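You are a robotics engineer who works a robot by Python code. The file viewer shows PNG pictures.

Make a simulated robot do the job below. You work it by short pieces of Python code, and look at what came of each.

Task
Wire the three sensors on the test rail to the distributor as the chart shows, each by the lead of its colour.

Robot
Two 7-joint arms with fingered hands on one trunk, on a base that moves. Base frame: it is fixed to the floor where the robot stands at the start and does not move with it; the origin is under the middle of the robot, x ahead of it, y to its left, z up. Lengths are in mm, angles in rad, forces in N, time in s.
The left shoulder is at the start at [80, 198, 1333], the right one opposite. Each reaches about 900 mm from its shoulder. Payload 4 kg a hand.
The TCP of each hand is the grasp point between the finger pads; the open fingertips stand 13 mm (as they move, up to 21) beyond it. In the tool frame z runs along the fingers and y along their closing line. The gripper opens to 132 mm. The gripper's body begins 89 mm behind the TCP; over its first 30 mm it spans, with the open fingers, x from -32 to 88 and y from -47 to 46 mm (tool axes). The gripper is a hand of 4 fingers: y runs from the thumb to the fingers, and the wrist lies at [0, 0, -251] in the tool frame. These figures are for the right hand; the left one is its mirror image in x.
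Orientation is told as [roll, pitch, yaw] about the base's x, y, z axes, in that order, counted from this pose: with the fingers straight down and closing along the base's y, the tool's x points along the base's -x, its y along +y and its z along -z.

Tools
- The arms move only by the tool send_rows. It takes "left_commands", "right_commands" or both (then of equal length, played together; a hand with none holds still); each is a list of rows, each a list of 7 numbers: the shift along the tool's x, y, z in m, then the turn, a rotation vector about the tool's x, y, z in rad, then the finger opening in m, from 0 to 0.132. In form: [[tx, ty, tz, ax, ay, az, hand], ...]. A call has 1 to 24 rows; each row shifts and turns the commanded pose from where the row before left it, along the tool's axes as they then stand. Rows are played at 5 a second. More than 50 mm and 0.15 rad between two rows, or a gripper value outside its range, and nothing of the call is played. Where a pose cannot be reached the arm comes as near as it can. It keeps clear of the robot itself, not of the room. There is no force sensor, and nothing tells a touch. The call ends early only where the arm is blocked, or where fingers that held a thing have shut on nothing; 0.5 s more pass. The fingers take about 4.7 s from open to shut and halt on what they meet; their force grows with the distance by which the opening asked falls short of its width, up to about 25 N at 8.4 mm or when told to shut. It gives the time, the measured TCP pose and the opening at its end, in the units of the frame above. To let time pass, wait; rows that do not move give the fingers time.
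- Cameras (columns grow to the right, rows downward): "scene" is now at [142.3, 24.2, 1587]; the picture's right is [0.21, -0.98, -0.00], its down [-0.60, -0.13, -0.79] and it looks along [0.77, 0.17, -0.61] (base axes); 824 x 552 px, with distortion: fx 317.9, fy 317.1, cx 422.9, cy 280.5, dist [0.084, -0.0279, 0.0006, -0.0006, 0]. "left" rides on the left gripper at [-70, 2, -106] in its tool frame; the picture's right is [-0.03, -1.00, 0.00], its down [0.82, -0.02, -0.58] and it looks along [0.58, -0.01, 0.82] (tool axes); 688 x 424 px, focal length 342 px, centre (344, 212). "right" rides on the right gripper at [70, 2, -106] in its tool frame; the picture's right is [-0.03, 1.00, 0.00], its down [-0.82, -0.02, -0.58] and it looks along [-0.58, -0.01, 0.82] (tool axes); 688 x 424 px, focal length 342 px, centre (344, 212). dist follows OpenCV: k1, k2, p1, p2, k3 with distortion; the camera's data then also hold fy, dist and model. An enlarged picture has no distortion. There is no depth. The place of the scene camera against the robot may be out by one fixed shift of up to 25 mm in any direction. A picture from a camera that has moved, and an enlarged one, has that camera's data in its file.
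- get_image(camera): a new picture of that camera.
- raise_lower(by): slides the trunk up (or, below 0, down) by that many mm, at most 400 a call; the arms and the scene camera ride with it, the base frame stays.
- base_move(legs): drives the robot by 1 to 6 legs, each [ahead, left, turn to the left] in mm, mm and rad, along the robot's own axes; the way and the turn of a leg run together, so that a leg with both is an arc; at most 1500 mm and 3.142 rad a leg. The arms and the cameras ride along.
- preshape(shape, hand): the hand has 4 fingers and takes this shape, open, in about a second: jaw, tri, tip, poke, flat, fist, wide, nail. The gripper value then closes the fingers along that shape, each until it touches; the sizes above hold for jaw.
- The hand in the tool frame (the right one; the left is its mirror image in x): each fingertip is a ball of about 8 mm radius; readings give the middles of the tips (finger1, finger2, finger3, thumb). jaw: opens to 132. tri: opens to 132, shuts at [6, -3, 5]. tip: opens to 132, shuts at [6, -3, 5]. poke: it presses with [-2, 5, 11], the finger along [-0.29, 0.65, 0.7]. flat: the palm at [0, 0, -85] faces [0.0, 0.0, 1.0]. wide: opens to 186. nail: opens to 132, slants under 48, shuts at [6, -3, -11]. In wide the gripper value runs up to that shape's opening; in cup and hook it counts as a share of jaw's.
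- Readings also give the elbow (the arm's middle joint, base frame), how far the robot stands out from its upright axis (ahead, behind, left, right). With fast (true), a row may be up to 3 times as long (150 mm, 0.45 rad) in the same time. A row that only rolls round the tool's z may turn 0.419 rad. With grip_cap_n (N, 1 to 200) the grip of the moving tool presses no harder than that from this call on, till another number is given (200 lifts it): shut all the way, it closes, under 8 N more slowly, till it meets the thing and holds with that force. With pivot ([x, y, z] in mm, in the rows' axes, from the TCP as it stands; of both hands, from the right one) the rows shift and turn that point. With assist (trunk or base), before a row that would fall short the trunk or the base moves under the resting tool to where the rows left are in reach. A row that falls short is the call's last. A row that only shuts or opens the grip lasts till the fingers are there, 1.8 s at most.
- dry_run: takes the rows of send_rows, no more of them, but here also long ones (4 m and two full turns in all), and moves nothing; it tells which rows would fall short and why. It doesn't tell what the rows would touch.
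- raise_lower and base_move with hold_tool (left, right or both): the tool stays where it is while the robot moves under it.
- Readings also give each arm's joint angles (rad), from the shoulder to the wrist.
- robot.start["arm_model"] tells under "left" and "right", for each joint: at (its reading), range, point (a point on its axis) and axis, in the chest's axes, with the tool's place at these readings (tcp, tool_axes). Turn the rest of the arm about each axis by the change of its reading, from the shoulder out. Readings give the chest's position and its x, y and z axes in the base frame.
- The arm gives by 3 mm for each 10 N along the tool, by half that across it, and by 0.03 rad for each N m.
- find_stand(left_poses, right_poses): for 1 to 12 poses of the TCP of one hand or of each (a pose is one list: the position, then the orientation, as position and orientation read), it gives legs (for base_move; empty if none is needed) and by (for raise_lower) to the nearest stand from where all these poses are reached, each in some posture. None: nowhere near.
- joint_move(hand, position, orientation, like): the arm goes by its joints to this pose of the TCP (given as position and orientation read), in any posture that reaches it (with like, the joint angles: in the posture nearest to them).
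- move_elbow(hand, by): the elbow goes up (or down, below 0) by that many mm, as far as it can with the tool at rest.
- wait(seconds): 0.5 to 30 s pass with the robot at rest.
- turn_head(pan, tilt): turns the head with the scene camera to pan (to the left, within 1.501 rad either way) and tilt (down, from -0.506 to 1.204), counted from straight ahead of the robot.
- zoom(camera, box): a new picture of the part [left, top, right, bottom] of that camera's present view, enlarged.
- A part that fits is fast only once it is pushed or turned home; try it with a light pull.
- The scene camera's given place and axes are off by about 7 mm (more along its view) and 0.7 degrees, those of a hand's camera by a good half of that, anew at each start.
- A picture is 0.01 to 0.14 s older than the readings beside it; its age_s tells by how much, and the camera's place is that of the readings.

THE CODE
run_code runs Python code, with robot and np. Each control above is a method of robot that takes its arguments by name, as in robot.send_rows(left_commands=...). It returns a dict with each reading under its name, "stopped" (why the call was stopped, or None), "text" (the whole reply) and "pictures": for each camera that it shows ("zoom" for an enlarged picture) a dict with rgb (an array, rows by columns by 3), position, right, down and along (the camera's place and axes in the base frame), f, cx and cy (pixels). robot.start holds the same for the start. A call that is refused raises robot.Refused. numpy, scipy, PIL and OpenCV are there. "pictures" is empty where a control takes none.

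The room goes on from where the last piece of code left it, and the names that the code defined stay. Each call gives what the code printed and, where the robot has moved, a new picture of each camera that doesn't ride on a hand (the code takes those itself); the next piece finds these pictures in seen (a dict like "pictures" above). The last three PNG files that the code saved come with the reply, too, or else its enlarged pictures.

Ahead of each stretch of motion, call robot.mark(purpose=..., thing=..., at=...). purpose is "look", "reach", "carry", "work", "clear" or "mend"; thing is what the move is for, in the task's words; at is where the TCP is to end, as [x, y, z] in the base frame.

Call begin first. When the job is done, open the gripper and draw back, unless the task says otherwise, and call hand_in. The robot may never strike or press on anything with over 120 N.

Request:
begin()

```text
The code runs in /workdir/runs/start0.
time: 0.0
left_position: [411.7, 203.5, 986.8]
left_orientation: [0.001, 0.001, 0.0]
left_width: 131.7
left_shape: jaw
left_fingertips: [[-18.4, 74.7, 5.2], [17.5, 74.1, 5.3], [18.3, -73.8, 4.8], [-17.5, -73.7, 5.2]]
left_joint angles: [0.016, -0.745, 1.662, 1.117, 1.944, 2.754, -2.784]
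left_elbow: [123.1, 197.6, 1135.2]
right_position: [417.6, -187.8, 985.6]
right_orientation: [0.002, 0.0, 0.001]
right_width: 132.1
right_shape: jaw
right_fingertips: [[17.7, 73.8, 6.1], [-18.5, 73.4, 4.4], [-17.6, -74.2, 5.1], [18.1, -74.1, 4.4]]
right_joint angles: [-0.028, -0.667, 1.581, 1.147, 1.847, 2.861, 0.304]
right_elbow: [130.5, -196.7, 1127.7]
trunk travel left (down, up): [-742.0, 98.0]
robot x, y, heading: [-1.9, 0.1, 0.004]
stands out: [507.0, 275.0, 286.0, 275.0]
chest position: [1.4, 0.1, 1331.9]
chest axes: [[1.0, 0.0, -0.0013], [0.0, 1.0, 0.0], [0.0013, 0.0, 1.0]]
head pan, tilt: [0.216, 0.658]
at 0 s; pictures: scene
```

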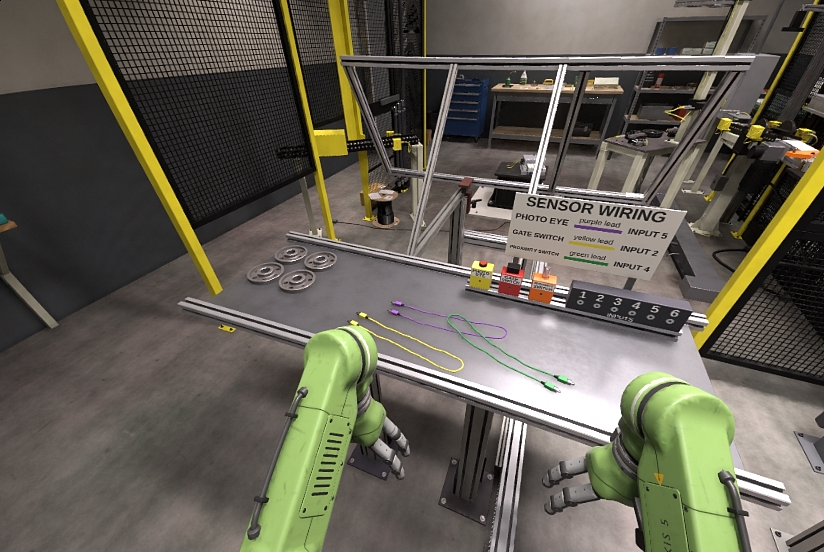

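```python
print(robot.start.keys())
print(robot.start['text'])
print(robot.start['arm_model'])
p=robot.start['pictures']['scene']
print({k:v for k,v in p.items() if k!='rgb'})
from PIL import Image
def z(cam,box,name):
    r=robot.zoom(camera=cam,box=box)
    p=r['pictures']['zoom']
    Image.fromarray(p['rgb']).save(name+'.png')
    return p
z1=z('scene',[460,180,710,350],'z1')
z2=z('scene',[330,270,600,410],'z2')
z3=z('scene',[460,245,580,320],'z3')
print({k:v for k,v in z1.items() if k!='rgb'}, z1['rgb'].shape)
```

```text
dict_keys(['stopped', 'text', 'time', 'left_position', 'left_orientation', 'left_width', 'left_shape', 'left_fingertips', 'left_joint angles', 'left_elbow', 'right_position', 'right_orientation', 'right_width', 'right_shape', 'right_fingertips', 'right_joint angles', 'right_elbow', 'trunk travel left (down, up)', 'robot x, y, heading', 'stands out', 'chest position', 'chest axes', 'head pan, tilt', 'pictures', 'arm_model'])
time: 0.0
left_position: [411.7, 203.5, 986.8]
left_orientation: [0.001, 0.001, 0.0]
left_width: 131.7
left_shape: jaw
left_fingertips: [[-18.4, 74.7, 5.2], [17.5, 74.1, 5.3], [18.3, -73.8, 4.8], [-17.5, -73.7, 5.2]]
left_joint angles: [0.016, -0.745, 1.662, 1.117, 1.944, 2.754, -2.784]
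left_elbow: [123.1, 197.6, 1135.2]
right_position: [417.6, -187.8, 985.6]
right_orientation: [0.002, 0.0, 0.001]
right_width: 132.1
right_shape: jaw
right_fingertips: [[17.7, 73.8, 6.1], [-18.5, 73.4, 4.4], [-17.6, -74.2, 5.1], [18.1, -74.1, 4.4]]
right_joint angles: [-0.028, -0.667, 1.581, 1.147, 1.847, 2.861, 0.304]
right_elbow: [130.5, -196.7, 1127.7]
trunk travel left (down, up): [-742.0, 98.0]
robot x, y, heading: [-1.9, 0.1, 0.004]
stands out: [507.0, 275.0, 286.0, 275.0]
chest position: [1.4, 0.1, 1331.9]
chest axes: [[1.0, 0.0, -0.0013], [0.0, 1.0, 0.0], [0.0013, 0.0, 1.0]]
head pan, tilt: [0.216, 0.658]
{'left': {'at': [0.01606, -0.74595, 1.66068, 1.11684, 1.94499, 2.75343, -2.78328], 'range': [[-1.8675, 1.8675], [-1.15192, 2.16421], [-0.45379, 1.65806], [0.03491, 2.56563], [-2.86234, 2.86234], [-2.86234, 2.86234], [-3.00197, 3.00197]], 'point': [[78.1, 197.5, 100.3], [78.3, 197.5, 0.2], [-35.5, 195.7, -123.2], [119.6, 198.2, -196.9], [223.0, 199.8, -185.7], [408.7, 202.8, -93.2], [408.9, 202.8, -163.2]], 'axis': [[-0.0013, 0.0, 1.0], [0.016, -0.9999, 0.0], [0.016, -0.9999, 0.0], [0.016, -0.9999, 0.0], [-0.895, -0.0144, -0.4458], [-0.812, 0.3036, 0.4985], [-0.0021, -0.0002, 1.0]], 'slides': [False, False, False, False, False, False, False], 'tcp': [409.3, 202.8, -344.5], 'tool_axes': [[-1.0, 0.0, -0.0021], [0.0, 1.0, 0.0002], [0.0021, 0.0002, -1.0]]}, 'right': {'at': [-0.0274, -0.66654, 1.58144, 1.14598, 1.84691, 2.86007, 0.30351], 'range': [[-1.8675, 1.8675], [-1.15192, 2.16421], [-0.45379, 1.65806], [0.03491, 2.56563], [-2.86234, 2.86234], [-2.86234, 2.86234], [-3.00197, 3.00197]], 'point': [[78.1, -197.6, 100.3], [78.3, -197.6, 0.2], [-25.4, -200.4, -131.9], [129.7, -196.2, -205.6], [232.8, -193.3, -191.3], [415.7, -188.3, -93.4], [415.8, -188.3, -163.4]], 'axis':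 [[0.0013, 0.0, -1.0], [0.0274, -0.9996, 0.0], [0.0274, -0.9996, 0.0], [0.0274, -0.9996, 0.0], [0.8814, 0.0242, 0.4718], [0.8273, 0.2588, -0.4986], [0.0018, 0.0001, -1.0]], 'slides': [False, False, False, False, False, False, False], 'tcp': [416.1, -188.3, -344.7], 'tool_axes': [[-1.0, 0.0, -0.0018], [0.0, 1.0, 0.0001], [0.0018, 0.0001, -1.0]]}}
{'position': array([ 142.3,   24.2, 1587. ]), 'right': array([ 2.146e-01, -9.767e-01, -3.000e-04]), 'down': array([-0.5979, -0.1311, -0.7908]), 'along': array([ 0.7723,  0.1698, -0.6121]), 'f': 317.9, 'cx': 422.9, 'cy': 280.5, 'fy': 317.1, 'dist': array([ 0.084 , -0.0279,  0.0006, -0.0006,  0.    ]), 'model': 'radial', 'age_s': 0.028}
{'position': array([ 142.3,   24.2, 1587. ]), 'right': array([ 2.146e-01, -9.767e-01, -3.000e-04]), 'down': array([-0.5979, -0.1311, -0.7908]), 'along': array([ 0.7723,  0.1698, -0.6121]), 'f': 1031.6, 'cx': -93.3, 'cy': 324.3, 'age_s': 0.028} (549, 824, 3)
at 0 s; pictures: z1.png, z2.png, z3.png
```

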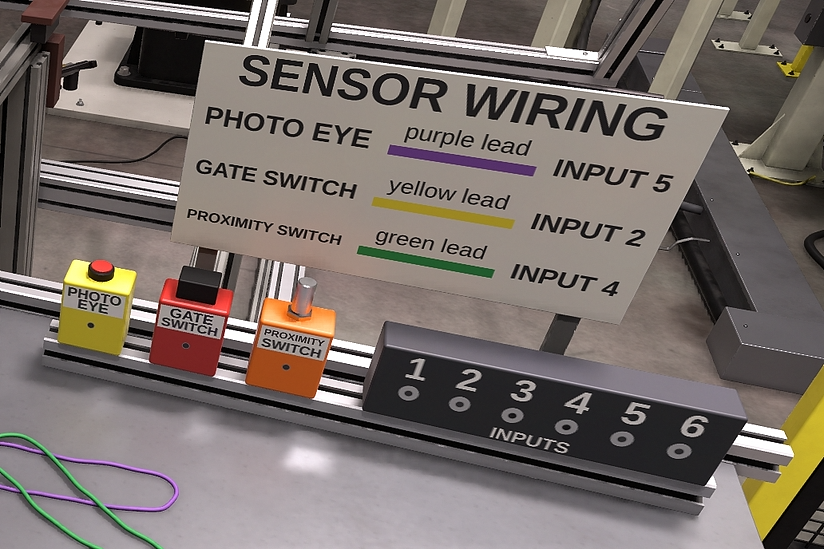

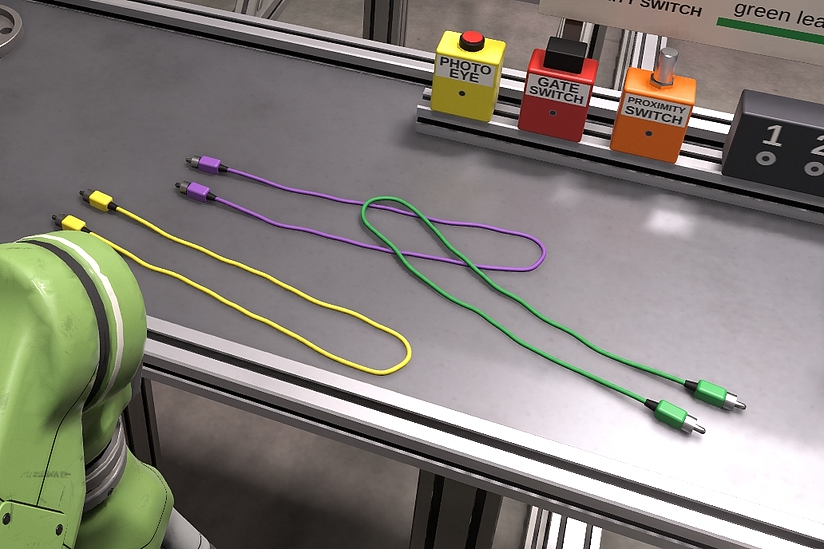

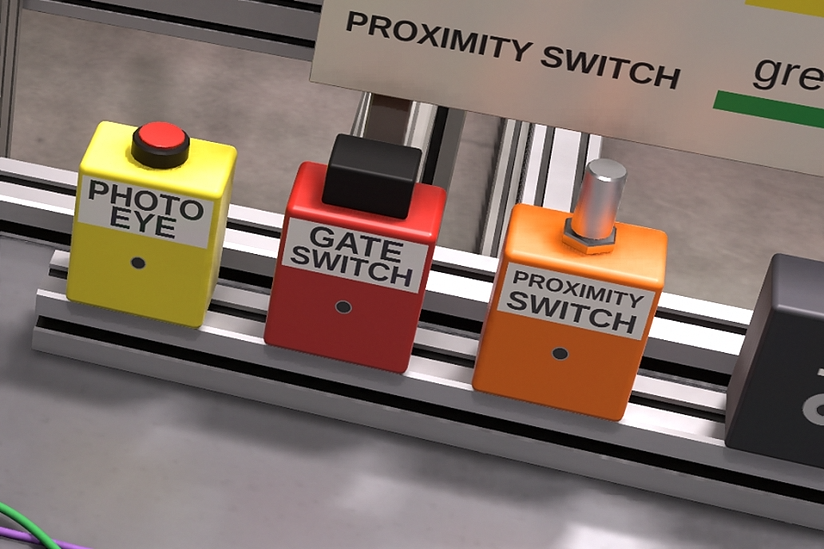

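```python
z4=z('scene',[530,360,590,400],'z4')
z5=z('scene',[340,290,415,340],'z5')
z6=z('scene',[560,275,700,345],'z6')
```

```text
at 0 s; pictures: z4.png, z5.png, z6.png
```

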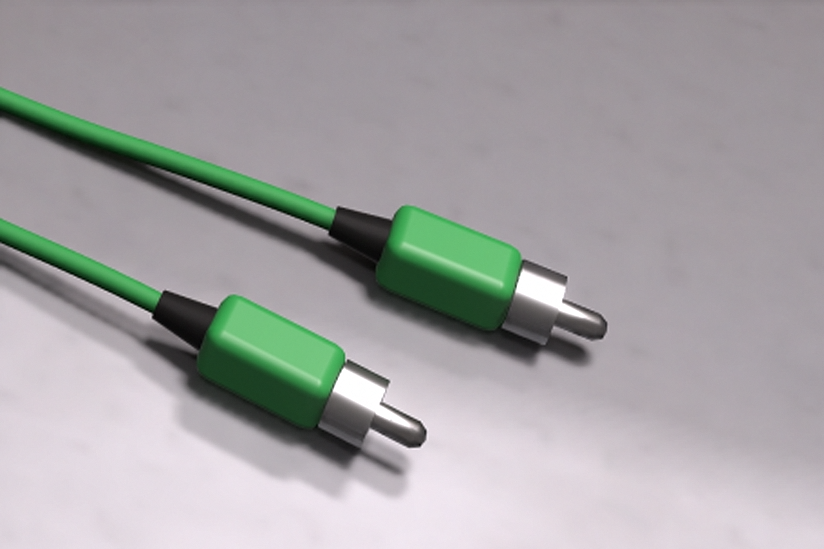

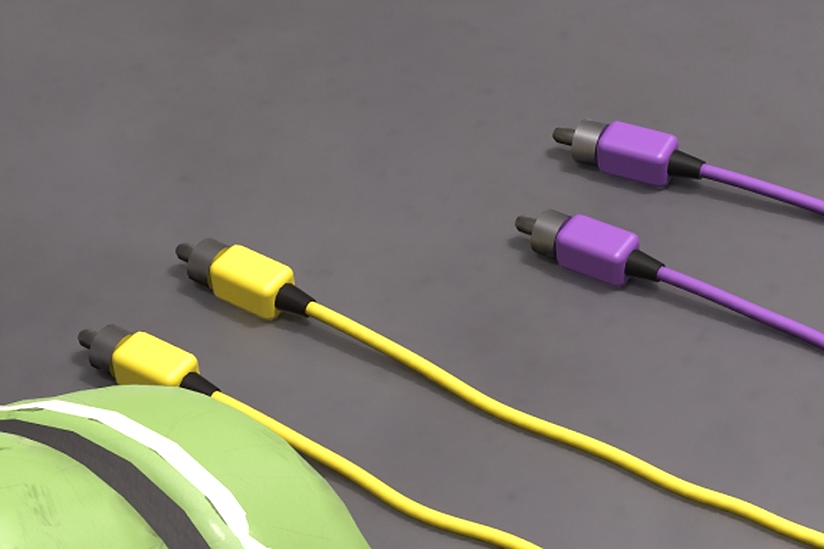

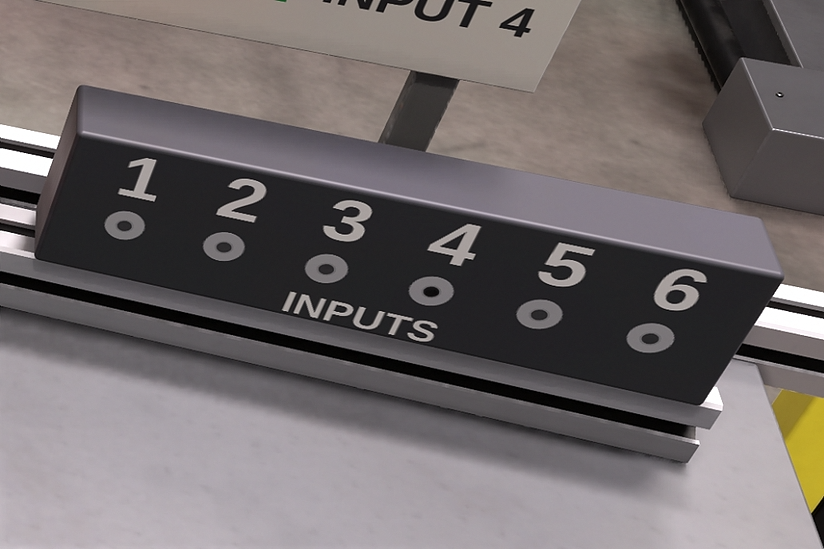

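```python
def g(cam,name):
    r=robot.get_image(camera=cam)
    p=r['pictures'][cam]
    Image.fromarray(p['rgb']).save(name+'.png')
    return p
l0=g('left','l0'); r0=g('right','r0')
for p in (l0,r0): print({k:v for k,v in p.items() if k!='rgb'})
```

```text
{'position': array([ 480.3,  204. , 1093.2]), 'right': array([ 2.690e-02, -9.997e-01,  5.000e-04]), 'down': array([-0.8156, -0.0217,  0.5783]), 'along': array([-0.5781, -0.0159, -0.8158]), 'f': 342.3, 'cx': 344.0, 'cy': 212.0, 'age_s': 0.028}
{'position': array([ 349.2, -186.8, 1092.4]), 'right': array([ 0.0241,  0.9997, -0.0015]), 'down': array([ 0.817 , -0.0188,  0.5763]), 'along': array([ 0.5762, -0.0151, -0.8172]), 'f': 342.3, 'cx': 344.0, 'cy': 212.0, 'age_s': 0.029}
at 0 s; pictures: l0.png, r0.png
```

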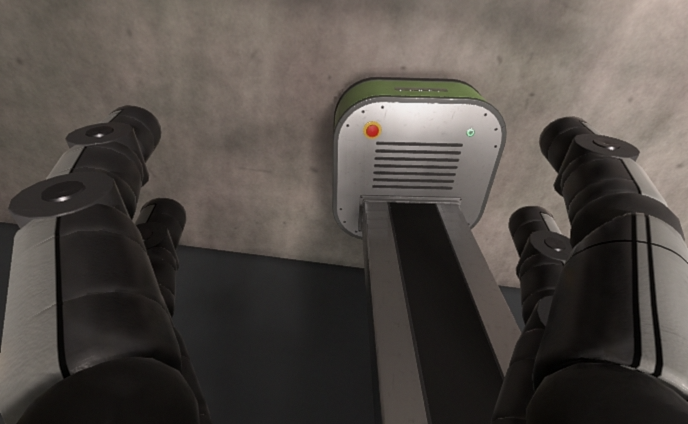

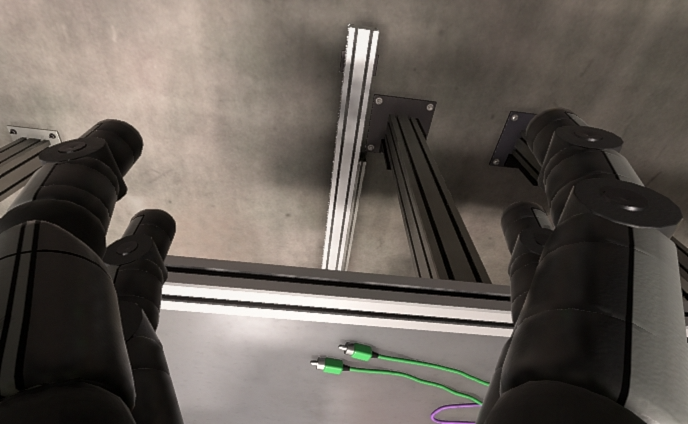

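```python
import cv2
from scipy.spatial.transform import Rotation as Rot
def ray(p,u,v):
    if 'dist' in p and p.get('dist') is not None:
        K=np.array([[p['f'],0,p['cx']],[0,p.get('fy',p['f']),p['cy']],[0,0,1]])
        x,y=cv2.undistortPoints(np.array([[[u,v]]],float),K,np.array(p['dist'],float))[0,0]
    else:
        x=(u-p['cx'])/p['f']; y=(v-p['cy'])/p.get('fy',p['f'])
    d=np.array(p['right'])*x+np.array(p['down'])*y+np.array(p['along'])
    return np.array(p['position'],float), d/np.linalg.norm(d)
def proj(p,X):
    d=np.array(X,float)-p['position']
    c=np.array([d@p['right'],d@p['down'],d@p['along']])
    if 'dist' in p:
        K=np.array([[p['f'],0,p['cx']],[0,p.get('fy',p['f']),p['cy']],[0,0,1]])
        return cv2.projectPoints(c[None],np.zeros(3),np.zeros(3),K,np.array(p['dist'],float))[0][0,0]
    return np.array([p['cx']+p['f']*c[0]/c[2],p['cy']+p['f']*c[1]/c[2]])
def tri(*rs):
    A=np.zeros((3,3));b=np.zeros(3)
    for o,d in rs:
        M=np.eye(3)-np.outer(d,d);A+=M;b+=M@o
    X=np.linalg.solve(A,b)
    return X,[float(np.linalg.norm(np.cross(X-o,d))) for o,d in rs]
def onz(p,u,v,zz):
    o,d=ray(p,u,v); return o+d*(zz-o[2])/d[2]
np.set_printoptions(precision=3,suppress=True)
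r1=z('right',[290,325,400,393],'r1')
print({k:v for k,v in r1.items() if k!='rgb'},r1['rgb'].shape)
r2=z('right',[150,230,520,424],'r2')
```

```text
{'position': array([ 349.2, -186.8, 1092.4]), 'right': array([ 0.024,  1.   , -0.002]), 'down': array([ 0.817, -0.019,  0.576]), 'along': array([ 0.576, -0.015, -0.817]), 'f': 2134.3, 'cx': 337.8, 'cy': -704.6, 'age_s': 0.029} (424, 688, 3)
at 0 s; pictures: r1.png, r2.png
```

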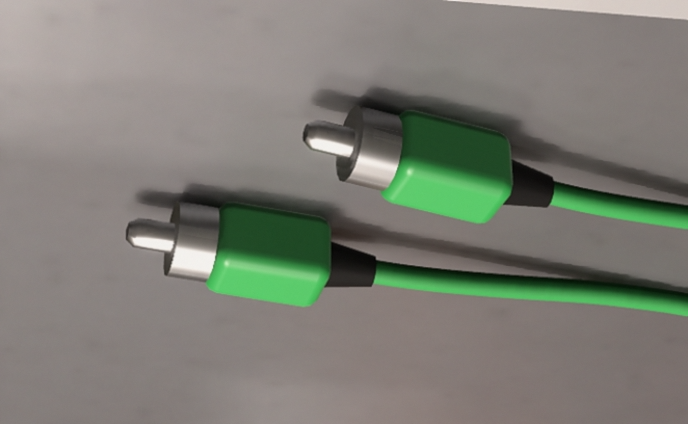

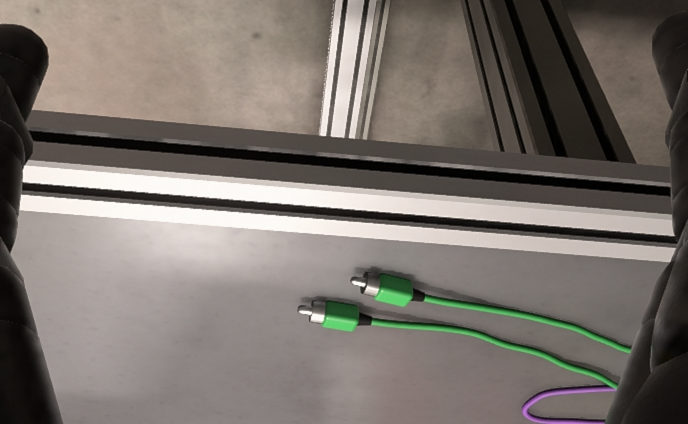

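```python
pts={'near tip':((425,436),(304,134)),'near boot':((157,305),(553,192)),'far tip':((606,328),(126,233)),'far boot':((333,221),(375,271))}
for k,(a,b) in pts.items():
    print(k,tri(ray(z4,*a),ray(r1,*b)))
```

```text
near tip (array([ 659.272, -202.203,  889.92 ]), [2.637165609903773, 2.6371656099037604])
near boot (array([ 681.179, -159.678,  886.04 ]), [1.0993772117850118, 1.0993772117848168])
far tip (array([ 690.051, -235.45 ,  888.86 ]), [4.52980978459936, 4.529809784599477])
far boot (array([ 706.346, -191.532,  886.058]), [2.8614782399963885, 2.8614782399964658])
at 0 s; pictures: none, as the robot has not moved
```

```python
ZP=887
for n,p,a,b in [('G near',z4,(425,436),(157,305)),('G far',z4,(606,328),(333,221)),('P far',z5,(553,134),(703,171)),('P near',z5,(515,222),(661,272)),('Y far',z5,(177,249),(311,307)),('Y near',z5,(80,336),(217,396))]:
    t=onz(p,*a,ZP);bb=onz(p,*b,ZP);d=t-bb
    print(n,t,bb,np.linalg.norm(d),np.degrees(np.arctan2(d[1],d[0])))
A=onz(z1,43,364,880);B=onz(z1,699,515,880);print('rail',A,B,np.degrees(np.arctan2(*(A-B)[1::-1])),np.linalg.norm(A-B))
s0=robot.start['pictures']['scene']
for uv in [(180,305),(222,298),(790,490),(785,503),(735,470),(290,238),(693,333),(600,432)]:
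    print(uv,onz(s0,*uv,880))
u=(A-B)/np.linalg.norm(A-B); n=np.array([u[1],-u[0],0]);print(n)
def onplane(p,uv,P0,n):
    o,d=ray(p,*uv);return o+d*((P0-o)@n)/(d@n)
for k,p,uv in [('PE',z3,(138,263)),('GS',z3,(344,307)),('PS',z3,(560,353)),('1',z6,(124,225)),('2',z6,(223,247)),('3',z6,(326,269)),('4',z6,(431,291)),('5',z6,(539,314)),('6',z6,(650,338)),('railtop',z3,(36,292)),('PEtop',z3,(80,165)),('Dtop',z6,(78,132))]:
    print(k,onplane(p,uv,A+n*5,n))
for k,uv in [('Yloop',(410,352)),('Ploop',(545,250)),('Gloop',(368,202))]: print(k,onz(z2,*uv,882))
```

```text
G near [ 663.136 -205.767  887.   ] [ 681.272 -160.429  887.   ] 48.83037848624309 -111.80217367802317
G far [ 693.892 -240.898  887.   ] [ 707.486 -194.049  887.   ] 48.78132676917612 -106.18041724826779
P far [888.239 297.549 887.   ] [881.958 249.221 887.   ] 48.73384096124365 82.59440175527807
P near [848.862 297.084 887.   ] [837.802 249.827 887.   ] 48.53380148935214 76.82793318542329
Y far [817.001 389.17  887.   ] [802.757 343.057 887.   ] 48.26275132832121 72.83446639540848
Y near [777.866 402.526 887.   ] [764.177 356.333 887.   ] 48.17844416953143 73.49269530824223
rail [997.915  63.489 880.   ] [ 912.752 -539.309  880.   ] 81.95856731292629 608.7840141843254
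(180, 305) [743.562 950.431 880.   ]
(222, 298) [800.019 848.391 880.   ]
(790, 490) [ 548.831 -599.823  880.   ]
(785, 503) [ 521.536 -577.186  880.   ]
(735, 470) [ 566.38  -516.845  880.   ]
(290, 238) [1205.226  845.158  880.   ]
(693, 333) [ 959.552 -595.442  880.   ]
(600, 432) [ 585.196 -277.277  880.   ]
[ 0.99 -0.14  0.  ]
PE [996.734  19.389 940.257]
GS [983.271 -75.906 940.624]
PS [ 969.873 -170.742  941.065]
1 [ 954.396 -280.291  941.645]
2 [ 948.201 -324.139  941.309]
3 [ 941.94  -368.454  941.483]
4 [ 935.736 -412.372  941.901]
5 [ 929.511 -456.428  942.109]
6 [ 923.273 -500.582  942.116]
railtop [1003.31    65.934  909.652]
PEtop [1001.3     51.71   988.944]
Dtop [ 959.12  -246.85   989.998]
Yloop [694.022  34.958 882.   ]
Ploop [842.138 -78.515 882.   ]
Gloop [871.185  98.769 882.   ]
at 0 s; pictures: none, as the robot has not moved
```

```python
for uv in [(438,503),(488,523),(452,458),(490,551),(515,551),(505,420),(347,462),(388,480)]:
    print(uv,onz(s0,*uv,0))
for uv in [(350,27),(379,30),(375,95),(437,100),(490,163),(512,110)]:
    print('r',uv,onz(r0,*uv,0),onz(r0,*uv,40))
for uv in [(335,110),(335,225),(420,80),(505,130),(420,100),(490,215)]:
    print('l',uv,onz(l0,*uv,250))
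z7=z('scene',[330,370,640,552],'z7')
z8=z('scene',[530,420,680,530],'z8')
z9=z('scene',[330,390,450,490],'z9')
```

```text
(438, 503) [662.457  73.515   0.   ]
(488, 523) [ 641.168 -134.335    0.   ]
(452, 458) [848.431  40.347   0.   ]
(490, 551) [ 556.974 -145.674    0.   ]
(515, 551) [ 578.383 -237.959    0.   ]
(505, 420) [1089.173 -199.397    0.   ]
(347, 462) [729.983 512.093   0.   ]
(388, 480) [698.719 304.775   0.   ]
r (350, 27) [ 479.922 -174.621    0.   ] [ 475.136 -175.067   40.   ]
r (379, 30) [489.44  -92.396   0.   ] [484.305 -95.853  40.   ]
r (375, 95) [671.354 -98.636   0.   ] [ 659.558 -101.864   40.   ]
r (437, 100) [691.658  98.371   0.   ] [679.119  87.929  40.   ]
r (490, 163) [918.887 315.504   0.   ] [898.027 297.111  40.   ]
r (512, 110) [729.545 344.3     0.   ] [715.618 324.853  40.   ]
l (335, 110) [193.779 218.379 250.   ]
l (335, 225) [-167.39   214.155  250.   ]
l (420, 80) [271.175  17.701 250.   ]
l (505, 130) [ 153.249 -221.01   250.   ]
l (420, 100) [224.158  10.373 250.   ]
l (490, 215) [-116.61  -256.331  250.   ]
at 0 s; pictures: z7.png, z8.png, z9.png
```

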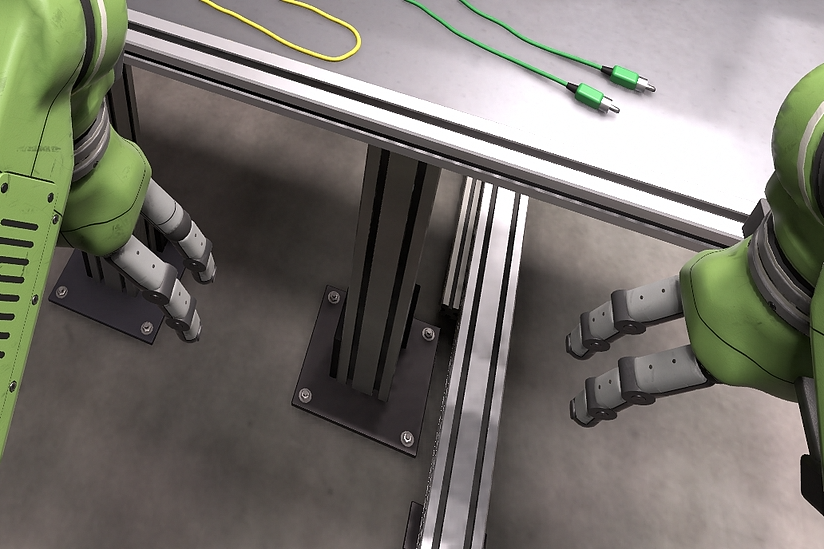

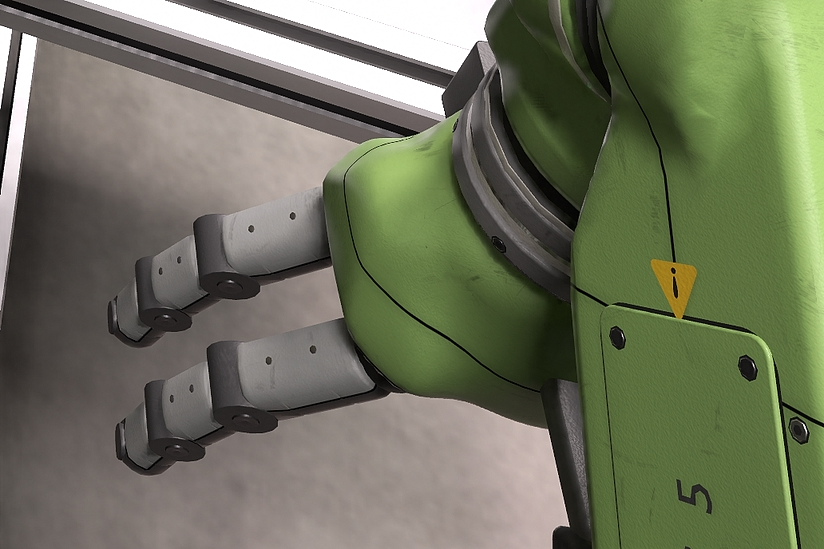

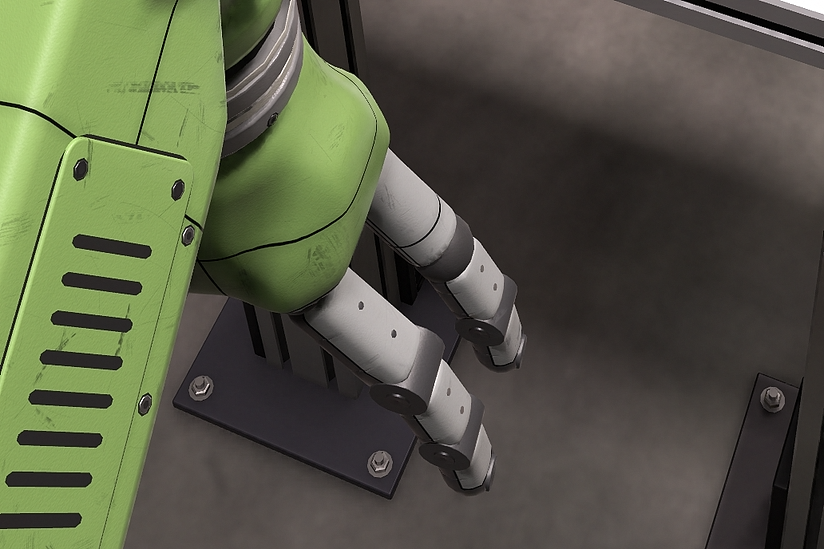

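```python
from scipy.optimize import least_squares
R0=np.diag([-1.,1,-1])
def Rm(o): return Rot.from_euler('xyz',o).as_matrix()@R0
def rpy(R): return Rot.from_matrix(R@R0.T).as_euler('xyz')
AM=robot.start['arm_model']
def fk(h,q,allp=False):
    m=AM[h];R=np.eye(3);t=np.zeros(3);P=[]
    for i in range(7):
        a=np.array(m['axis'][i]);a=a/np.linalg.norm(a);p=np.array(m['point'][i])
        P.append(R@p+t)
        Ri=Rot.from_rotvec(a*(q[i]-m['at'][i])).as_matrix()
        t=t+R@(p-Ri@p);R=R@Ri
    out=(R@np.array(m['tcp'])+t,R@np.array(m['tool_axes']).T)
    return out+(P,) if allp else out
def ik(h,P,R,stand,q0):
    bx,by,hd,cz=stand
    Rb=Rot.from_euler('z',hd).as_matrix()
    Pl=Rb.T@(np.array(P)-[bx,by,cz]);Rl=Rb.T@R
    rg=np.array(AM[h]['range'])
    def f(q):
        p,r=fk(h,q)
        return np.r_[p-Pl,300*Rot.from_matrix(r@Rl.T).as_rotvec(),0.5*(q-q0)]
    s=least_squares(f,np.clip(q0,rg[:,0]+1e-3,rg[:,1]-1e-3),bounds=(rg[:,0],rg[:,1]))
    return s.x,np.linalg.norm(s.fun[:6])
for h in (200,250,300,350,400):
    print(h,onz(r0,350,27,h),onz(r0,379,30,h),onz(r0,323,265,h),onz(r0,345,267,h),'|',onz(z7,422,540,h),onz(z7,487,540,h),onz(z7,484,185,h),onz(z7,528,198,h))
r3=z('right',[280,10,480,200],'r3')
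th=np.radians(25)
poses={'Gn':([675,-177,887],-112),'Gf':([702,-212,887],-106),'Pf':([884,268,887],82),'Pn':([842,268,887],77),'Yf':([808,361,887],73),'Yn':([769,374,887],73),
'PE':([980,21,941],-8),'GS':([966,-74,941],-8),'PS':([952,-168,941],-8),'2':([930,-322,941],-8),'4':([918,-410,941],-8),'5':([912,-454,941],-8)}
for stand in [(230,170,0.52,1332),(300,200,0,1332),(130,-100,0,1332)]:
    print(stand)
    for k,(P,yw) in poses.items():
        q,e=ik('right',P,Rm([0,-th,np.radians(yw)]),stand,np.array(AM['right']['at']))
        print(k,q,round(e,1))
```

```text
200 [ 455.989 -176.851  200.   ] [ 463.765 -109.68   200.   ] [1208.92  -284.076  200.   ] [1220.587 -205.52   200.   ] | [ 483.713 -120.485  200.   ] [ 501.179 -200.001  200.   ] [ 978.13  -193.136  200.   ] [ 970.617 -264.509  200.   ]
250 [ 450.006 -177.408  250.   ] [ 457.346 -114.001  250.   ] [1160.751 -278.626  250.   ] [1171.765 -204.471  250.   ] | [ 471.405 -115.269  250.   ] [ 488.241 -191.919  250.   ] [ 947.999 -185.301  250.   ] [ 940.757 -254.102  250.   ]
300 [ 444.023 -177.965  300.   ] [ 450.927 -118.322  300.   ] [1112.582 -273.176  300.   ] [1122.942 -203.422  300.   ] | [ 459.098 -110.054  300.   ] [ 475.304 -183.837  300.   ] [ 917.868 -177.467  300.   ] [ 910.897 -243.694  300.   ]
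350 [ 438.039 -178.523  350.   ] [ 444.508 -122.643  350.   ] [1064.413 -267.725  350.   ] [1074.119 -202.373  350.   ] | [ 446.79  -104.838  350.   ] [ 462.367 -175.754  350.   ] [ 887.738 -169.632  350.   ] [ 881.037 -233.286  350.   ]
400 [ 432.056 -179.08   400.   ] [ 438.089 -126.964  400.   ] [1016.244 -262.275  400.   ] [1025.297 -201.325  400.   ] | [434.482 -99.622 400.   ] [ 449.43  -167.672  400.   ] [ 857.607 -161.797  400.   ] [ 851.177 -222.879  400.   ]
(230, 170, 0.52, 1332)
Gn [ 0.87  -0.415  0.879  1.454  1.739  2.44   2.08 ] 0.0
Gf [ 0.935 -0.331  0.894  1.335  1.868  2.279  2.052] 0.0
Pf [ 0.261  0.295  0.413  1.133  2.862  2.035 -0.209] 0.0
Pn [ 0.228 -0.01   0.742  1.122  2.862  1.988 -0.071] 0.0
Yf [-0.008 -0.046  0.829  1.047  2.862  1.818  0.282] 0.0
Yn [-0.082 -0.207  0.993  1.031  2.858  1.775  0.369] 0.0
PE [0.524 0.111 0.873 0.92  2.532 1.776 1.148] 0.0
GS [0.725 0.088 0.897 0.922 2.618 1.774 0.958] 0.0
PS [0.92  0.155 0.864 0.865 2.706 1.76  0.777] 0.0
2 [1.197 0.478 0.637 0.662 2.854 1.678 0.529] 0.0
4 [ 1.312  1.014 -0.21   0.955  2.862  1.691  0.412] 10.5
5 [ 1.35   1.093 -0.211  0.824  2.862  1.626  0.399] 28.6
(300, 200, 0, 1332)
Gn [ 0.236 -0.376  0.85   1.449  1.652  2.549  2.096] 0.0
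Gf [ 0.308 -0.308  0.875  1.332  1.804  2.36   2.09 ] 0.0
Pf [-0.317  0.67  -0.199  1.374  2.862  2.009 -0.142] 1.2
Pn [-0.353  0.174  0.534  1.149  2.862  1.961 -0.002] 0.0
Yf [-0.573  0.147  0.646  1.028  2.862  1.789  0.336] 0.0
Yn [-0.644 -0.034  0.882  0.951  2.862  1.737  0.421] 0.0
PE [-0.067  0.204  0.812  0.863  2.516  1.748  1.23 ] 0.0
GS [0.127 0.146 0.858 0.889 2.595 1.754 1.042] 0.0
PS [0.321 0.178 0.846 0.855 2.681 1.744 0.86 ] 0.0
2 [0.606 0.439 0.666 0.686 2.827 1.678 0.601] 0.0
4 [ 0.739  0.975 -0.206  1.007  2.862  1.698  0.462] 2.1
5 [ 0.78   1.06  -0.211  0.874  2.862  1.639  0.442] 18.5
(130, -100, 0, 1332)
Gn [-0.408  0.566  0.337  0.783  1.721  2.632  2.754] 0.0
Gf [-0.345  0.576  0.361  0.729  1.814  2.462  2.728] 0.0
Pf [-0.709  1.22  -0.212  0.475  2.862  1.122  0.608] 173.8
Pn [-0.737  1.206 -0.212  0.483  2.862  1.13   0.707] 140.8
Yf [-0.851  1.231 -0.212  0.413  2.862  0.977  0.953] 162.1
Yn [-0.892  1.227 -0.212  0.414  2.862  0.987  0.983] 146.8
PE [-0.454  1.321 -0.212  0.329  2.59   1.075  1.954] 96.9
GS [-0.345  1.318 -0.211  0.329  2.613  1.122  1.823] 55.7
PS [-0.22   1.315 -0.211  0.329  2.652  1.159  1.673] 23.2
2 [0.016 1.033 0.103 0.422 2.71  1.329 1.335] 0.0
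4 [0.16  0.974 0.166 0.443 2.768 1.355 1.166] 0.0
5 [0.232 1.01  0.13  0.427 2.808 1.338 1.092] 0.0
at 0 s; pictures: r3.png
```

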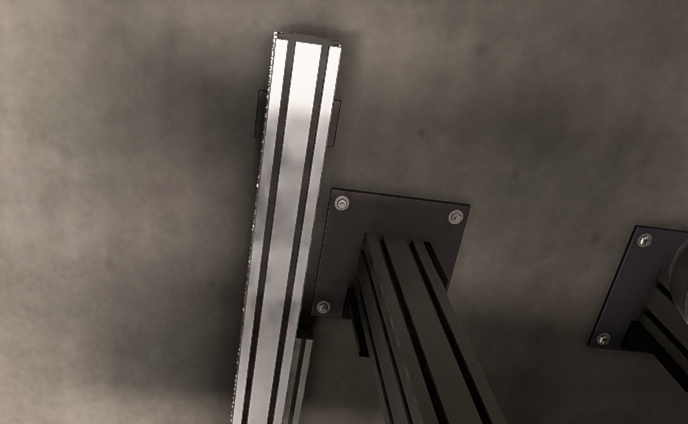

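```python
obs=[np.array([448,-110])+t*np.array([.99,-.14]) for t in np.arange(0,300,10)]+[np.array([645,-125])+t*np.array([.14,.99]) for t in np.arange(0,215,10)]+[np.array([700,305])+t*np.array([.14,.99]) for t in np.arange(0,215,10)]
def clear(st,r=90):
    c,s=np.cos(st[2]),np.sin(st[2]);m=1e9
    for o in obs:
        d=o-st[:2];l=np.abs([c*d[0]+s*d[1],-s*d[0]+c*d[1]])-(275-r)
        m=min(m,np.linalg.norm(np.maximum(l,0))+min(max(l),0)-r)
    return m
for thd in (15,25):
  th=np.radians(thd)
  for stand in [(330,200,0,1332),(330,200,0,1250),(290,185,0.3,1332),(280,180,0.52,1332),(280,180,0.52,1250),(220,130,0.6,1332),(220,130,0.6,1250),(160,60,0.78,1250)]:
    print(thd,stand,round(clear(np.array(stand))))
    for k in ('Gn','Pf','Yn','5'):
        P,yw=poses[k]
        q,e=ik('right',P,Rm([0,-th,np.radians(yw)]),stand,np.array(AM['right']['at']))
        print('  ',k,q,round(e,1))
for thd in (15,25):
    r=robot.find_stand(right_poses=[list(P)+[0,-np.radians(thd),np.radians(yw)] for P,yw in poses.values()])
    print(r['text'])
```

```text
15 (330, 200, 0, 1332) 35
   Gn [ 0.389 -0.467  0.849  1.602  1.802  2.588  1.969] 0.0
   Pf [-0.407  0.233  0.792  0.717  2.725  1.959 -0.07 ] 0.0
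   Yn [-0.736  0.001  0.922  0.889  2.649  1.933  0.424] 0.0
   5 [ 0.795  1.183 -0.025  0.365  2.841  1.57   0.428] 0.0
15 (330, 200, 0, 1250) 35
   Gn [ 0.389 -0.67   1.361  1.389  1.546  2.862  1.696] 0.0
   Pf [-0.407  0.243  0.939  0.745  2.573  2.233 -0.186] 0.0
   Yn [-0.736  0.023  1.053  0.928  2.488  2.221  0.286] 0.0
   5 [0.795 1.085 0.234 0.429 2.704 1.868 0.333] 0.0
15 (290, 185, 0.3, 1332) 54
   Gn [ 0.758 -0.501  0.869  1.611  1.845  2.538  1.945] 0.0
   Pf [-0.087  0.124  0.871  0.773  2.705  2.003 -0.106] 0.0
   Yn [-0.43  -0.106  0.981  0.957  2.634  1.964  0.405] 0.0
   5 [ 1.13   1.253 -0.107  0.347  2.861  1.539  0.398] 0.1
15 (280, 180, 0.52, 1332) 55
   Gn [ 1.096 -0.538  0.898  1.613  1.913  2.461  1.895] 0.0
   Pf [ 0.171 -0.037  0.978  0.86   2.678  2.062 -0.168] 0.0
   Yn [-0.196 -0.27   1.057  1.071  2.616  2.004  0.374] 0.0
   5 [ 1.406  1.297 -0.21   0.418  2.862  1.556  0.338] 4.8
15 (280, 180, 0.52, 1250) 55
   Gn [ 1.096 -0.646  1.25   1.526  1.551  2.862  1.505] 0.0
   Pf [ 0.171 -0.026  1.138  0.87   2.508  2.349 -0.303] 0.0
   Yn [-0.196 -0.25   1.198  1.108  2.433  2.315  0.214] 0.0
   5 [1.407 1.197 0.111 0.391 2.745 1.822 0.257] 0.0
15 (220, 130, 0.6, 1332) 52
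   Gn [ 1.    -0.422  0.856  1.544  1.82   2.567  1.977] 0.0
   Pf [ 0.218  0.276  0.761  0.693  2.732  1.95  -0.092] 0.0
   Yn [-0.104  0.016  0.914  0.876  2.655  1.933  0.392] 0.0
   5 [ 1.389  1.312 -0.211  0.389  2.862  1.504  0.455] 9.5
15 (220, 130, 0.6, 1250) 52
   Gn [ 0.999 -0.596  1.334  1.345  1.546  2.862  1.685] 0.0
   Pf [ 0.218  0.284  0.909  0.722  2.582  2.223 -0.206] 0.0
   Yn [-0.104  0.037  1.046  0.915  2.496  2.22   0.257] 0.0
   5 [ 1.391  1.335 -0.05   0.356  2.772  1.722  0.387] 0.1
15 (160, 60, 0.78, 1250) 48
   Gn [ 1.039 -0.512  1.376  1.182  1.548  2.862  1.831] 0.0
   Pf [ 0.365  0.589  0.646  0.585  2.666  2.066 -0.104] 0.0
   Yn [0.074 0.315 0.853 0.755 2.564 2.101 0.319] 0.0
   5 [ 1.485  1.466 -0.208  0.329  2.796  1.625  0.506] 2.8
25 (330, 200, 0, 1332) 35
   Gn [ 0.259 -0.479  0.859  1.55   1.654  2.544  2.076] 0.0
   Pf [-0.335  0.31   0.369  1.173  2.862  2.008 -0.123] 0.0
   Yn [-0.687 -0.153  0.964  1.     2.846  1.739  0.463] 0.0
   5 [ 0.827  0.991 -0.21   0.995  2.862  1.727  0.367] 8.6
25 (330, 200, 0, 1250) 35
   Gn [ 0.259 -0.64   1.292  1.405  1.349  2.862  1.734] 0.0
   Pf [-0.335  0.14   0.964  0.827  2.804  2.117 -0.154] 0.0
   Yn [-0.686 -0.136  1.088  1.062  2.709  2.016  0.375] 0.0
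   5 [0.837 0.794 0.5   0.549 2.846 1.816 0.332] 0.0
25 (290, 185, 0.3, 1332) 54
   Gn [ 0.625 -0.519  0.875  1.572  1.707  2.479  2.068] 0.0
   Pf [-0.011  0.157  0.572  1.12   2.862  2.016 -0.15 ] 0.0
   Yn [-0.377 -0.253  1.008  1.071  2.838  1.762  0.448] 0.0
   5 [ 1.161  0.999 -0.211  0.985  2.862  1.737  0.33 ] 11.3
25 (280, 180, 0.52, 1332) 55
   Gn [ 0.959 -0.568  0.895  1.596  1.79   2.377  2.045] 0.0
   Pf [ 0.254 -0.041  0.798  1.086  2.862  2.032 -0.201] 0.0
   Yn [-0.137 -0.405  1.06   1.189  2.831  1.791  0.419] 0.0
   5 [ 1.434  1.02  -0.211  0.954  2.862  1.743  0.275] 17.1
25 (280, 180, 0.52, 1250) 55
   Gn [ 0.959 -0.58   1.083  1.639  1.345  2.862  1.532] 0.0
   Pf [ 0.254 -0.105  1.122  0.964  2.753  2.231 -0.263] 0.0
   Yn [-0.137 -0.385  1.181  1.264  2.679  2.091  0.318] 0.0
   5 [1.453 0.901 0.324 0.614 2.862 1.847 0.227] 0.0
25 (220, 130, 0.6, 1332) 52
   Gn [ 0.875 -0.434  0.864  1.496  1.675  2.518  2.084] 0.0
   Pf [ 0.29   0.377  0.281  1.19   2.862  2.016 -0.151] 0.0
   Yn [-0.053 -0.136  0.958  0.985  2.855  1.744  0.427] 0.0
   5 [ 1.414  1.04  -0.211  0.913  2.862  1.676  0.396] 16.2
25 (220, 130, 0.6, 1250) 52
   Gn [ 0.875 -0.562  1.252  1.375  1.347  2.862  1.715] 0.0
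   Pf [ 0.29   0.183  0.936  0.799  2.811  2.113 -0.178] 0.0
   Yn [-0.053 -0.119  1.083  1.046  2.719  2.02   0.342] 0.0
   5 [1.432 0.922 0.326 0.567 2.862 1.778 0.347] 0.0
25 (160, 60, 0.78, 1250) 48
   Gn [ 0.927 -0.488  1.345  1.146  1.359  2.862  1.862] 0.0
   Pf [ 0.429  0.475  0.669  0.708  2.862  2.    -0.105] 0.0
   Yn [0.119 0.14  0.935 0.872 2.762 1.929 0.381] 0.0
   5 [1.521 0.942 0.342 0.503 2.862 1.711 0.456] 0.0
legs: [[450.0, 225.0, 0.0]]
by: 0.0
legs: [[450.0, 225.0, 0.0]]
by: 0.0
at 0 s; pictures: scene
```

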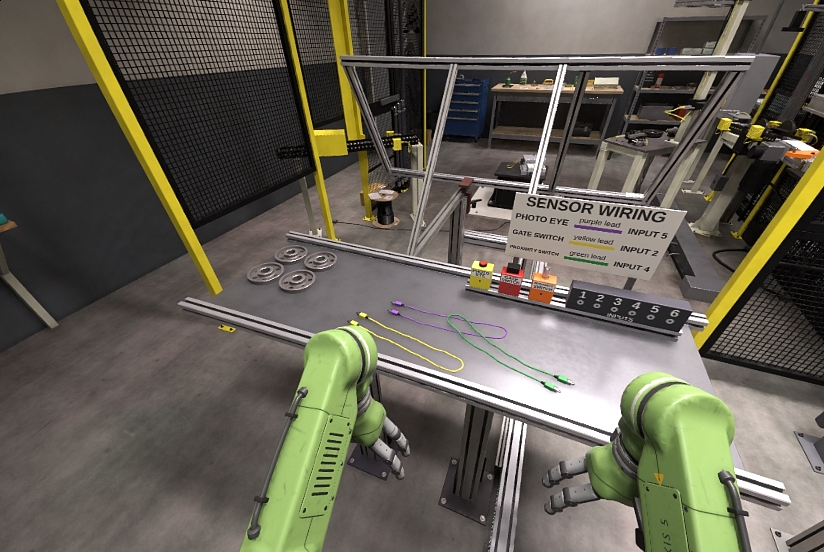

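```python
def arc(st,leg,t=1):
    a,l,w=np.array(leg)*t
    if abs(w)<1e-6: dx,dy=a,l
    else: dx=(a*np.sin(w)-l*(1-np.cos(w)))/w;dy=(a*(1-np.cos(w))+l*np.sin(w))/w
    c,s=np.cos(st[2]),np.sin(st[2])
    return np.array([st[0]+c*dx-s*dy,st[1]+s*dx+c*dy,st[2]+w])
legs=[[120,205,0],[165,-50,0.3]]
st=np.array([-1.9,0.1,0.004]);mc=1e9
for lg in legs:
    mc=min(mc,min(clear(arc(st,lg,t),1) for t in np.linspace(0,1,30)));st=arc(st,lg)
print(st,mc)
# sharp pictures of the sockets from here, for triangulation later
SA={k:robot.zoom(camera='scene',box=b)['pictures']['zoom'] for k,b in {'s':[465,250,570,320],'d':[570,275,690,355]}.items()}
if mc>20:
    robot.mark(purpose='reach',thing='green lead',at=[744,123,986])
    r=robot.base_move(legs=legs);print(r['text'])
    r=robot.turn_head(pan=-0.75,tilt=0.95);print(r['head pan, tilt'])
    r4=g('right','r4')
```

```text
[287.356 181.57    0.304] 31.09436738050959
time: 3.5
left_position: [623.2, 494.9, 985.2]
left_orientation: [0.0, 0.003, 0.302]
left_width: 131.7
left_shape: jaw
left_fingertips: [[-18.4, 74.7, 5.2], [17.5, 74.1, 5.3], [18.3, -73.8, 4.8], [-17.5, -73.7, 5.2]]
left_joint angles: [0.016, -0.745, 1.662, 1.114, 1.944, 2.754, -2.784]
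left_elbow: [345.3, 404.4, 1136.3]
right_position: [746.6, 122.6, 985.1]
right_orientation: [-0.001, 0.006, 0.302]
right_width: 132.1
right_shape: jaw
right_fingertips: [[17.7, 73.8, 6.1], [-18.5, 73.4, 4.4], [-17.6, -74.2, 5.1], [18.1, -74.1, 4.4]]
right_joint angles: [-0.028, -0.665, 1.583, 1.141, 1.847, 2.861, 0.302]
right_elbow: [476.1, 28.8, 1127.2]
trunk travel left (down, up): [-742.0, 98.0]
robot x, y, heading: [290.6, 177.9, 0.302]
stands out: [509.0, 275.0, 286.0, 275.0]
chest position: [294.0, 179.1, 1332.8]
chest axes: [[0.9549, 0.297, -0.003], [-0.297, 0.9549, 0.0002], [0.0029, 0.0007, 1.0]]
head pan, tilt: [0.216, 0.658]
[-0.749, 0.948]
at 5 s; pictures: scene, r4.png
```

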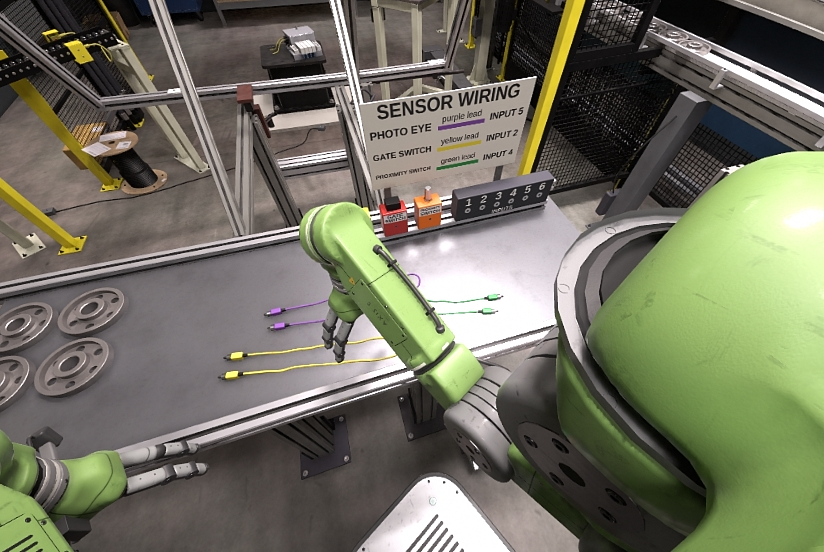

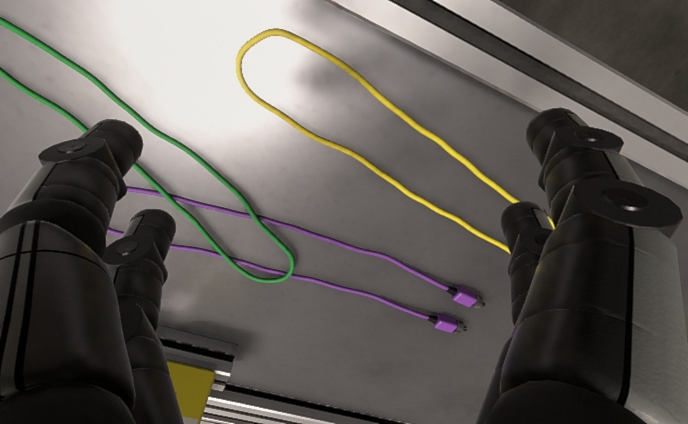

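```python
def zz(cam,box): return robot.zoom(camera=cam,box=[int(round(b)) for b in box])['pictures']['zoom']
SB={k:zz('scene',b) for k,b in {'s':[365,180,465,247],'d':[445,160,565,240],'g':[462,283,522,323],'py':[195,298,325,385]}.items()}
RB={'p':zz('right',[400,275,510,343])}
def mont(ps,name,cols=2):
    ims=[p['rgb'] if isinstance(p,dict) else p for p in ps]
    H=max(i.shape[0] for i in ims);W=max(i.shape[1] for i in ims)
    rows=(len(ims)+cols-1)//cols
    M=np.zeros((rows*H,cols*W,3),np.uint8)
    for k,i in enumerate(ims): M[k//cols*H:k//cols*H+i.shape[0],k%cols*W:k%cols*W+i.shape[1]]=i
    Image.fromarray(M).save(name+'.png')
def sv(p,name): Image.fromarray(p['rgb'] if isinstance(p,dict) else p).save(name+'.png')
sv(SB['s'],'a');sv(SB['d'],'b');sv(SB['g'],'c')
print({k:v for k,v in SB['s'].items() if k!='rgb'})
```

```text
{'position': array([ 403.1,  147.7, 1557.1]), 'right': array([-0.432, -0.902,  0.001]), 'down': array([-0.733,  0.351, -0.583]), 'along': array([ 0.525, -0.253, -0.813]), 'f': 2623.5, 'cx': 476.6, 'cy': 825.5, 'age_s': 0.039}
at 5 s; pictures: a.png, b.png, c.png
```

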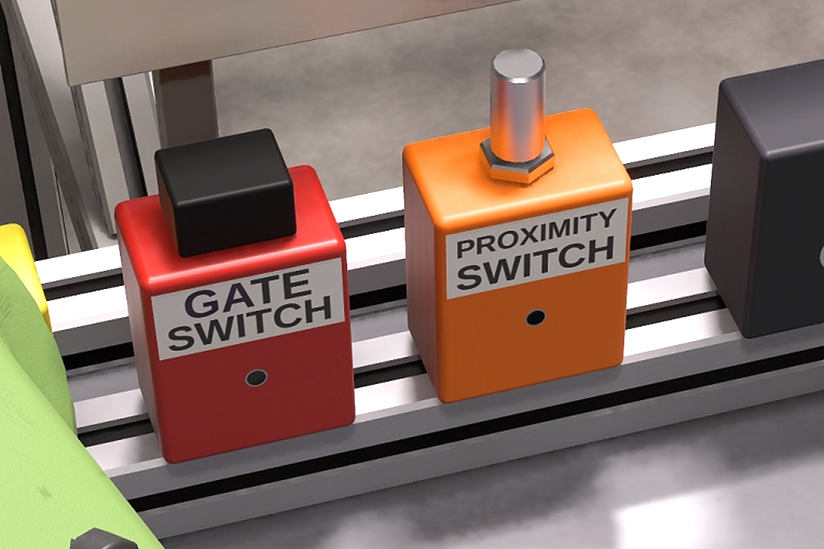

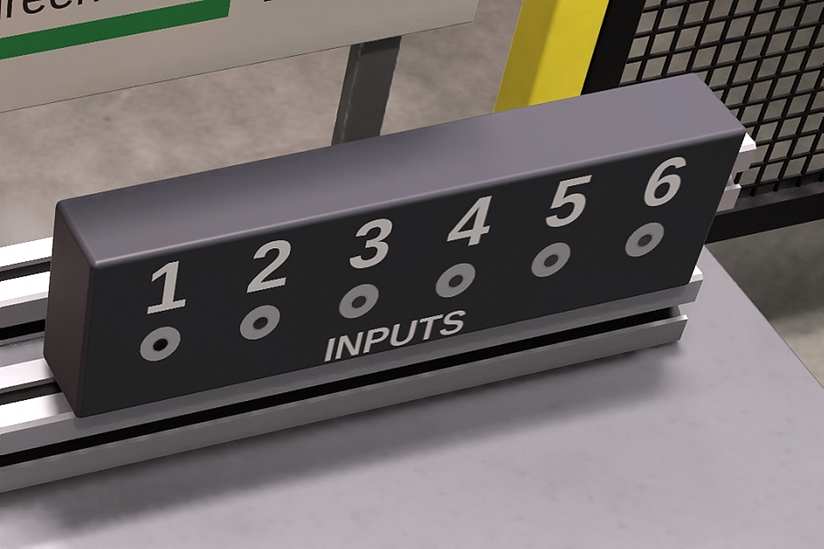

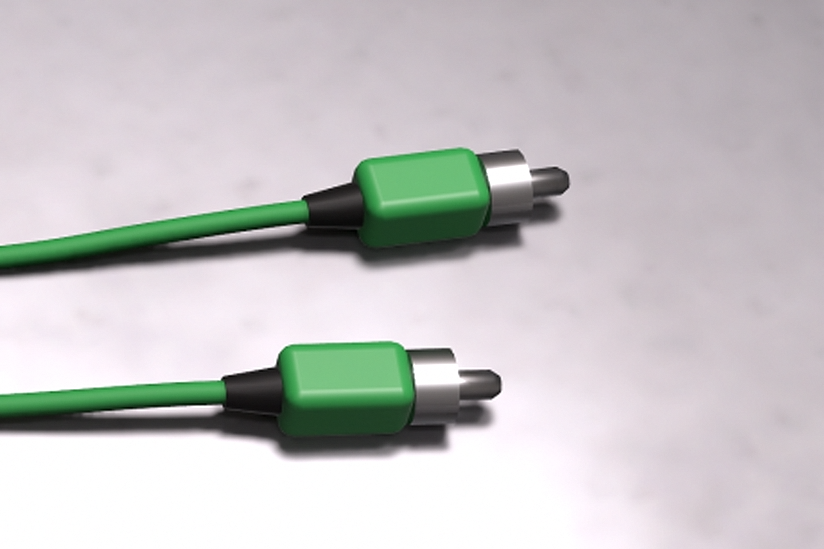

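```python
sv(SB['py'],'d');sv(RB['p'],'e')
```

```text
at 5 s; pictures: d.png, e.png
```

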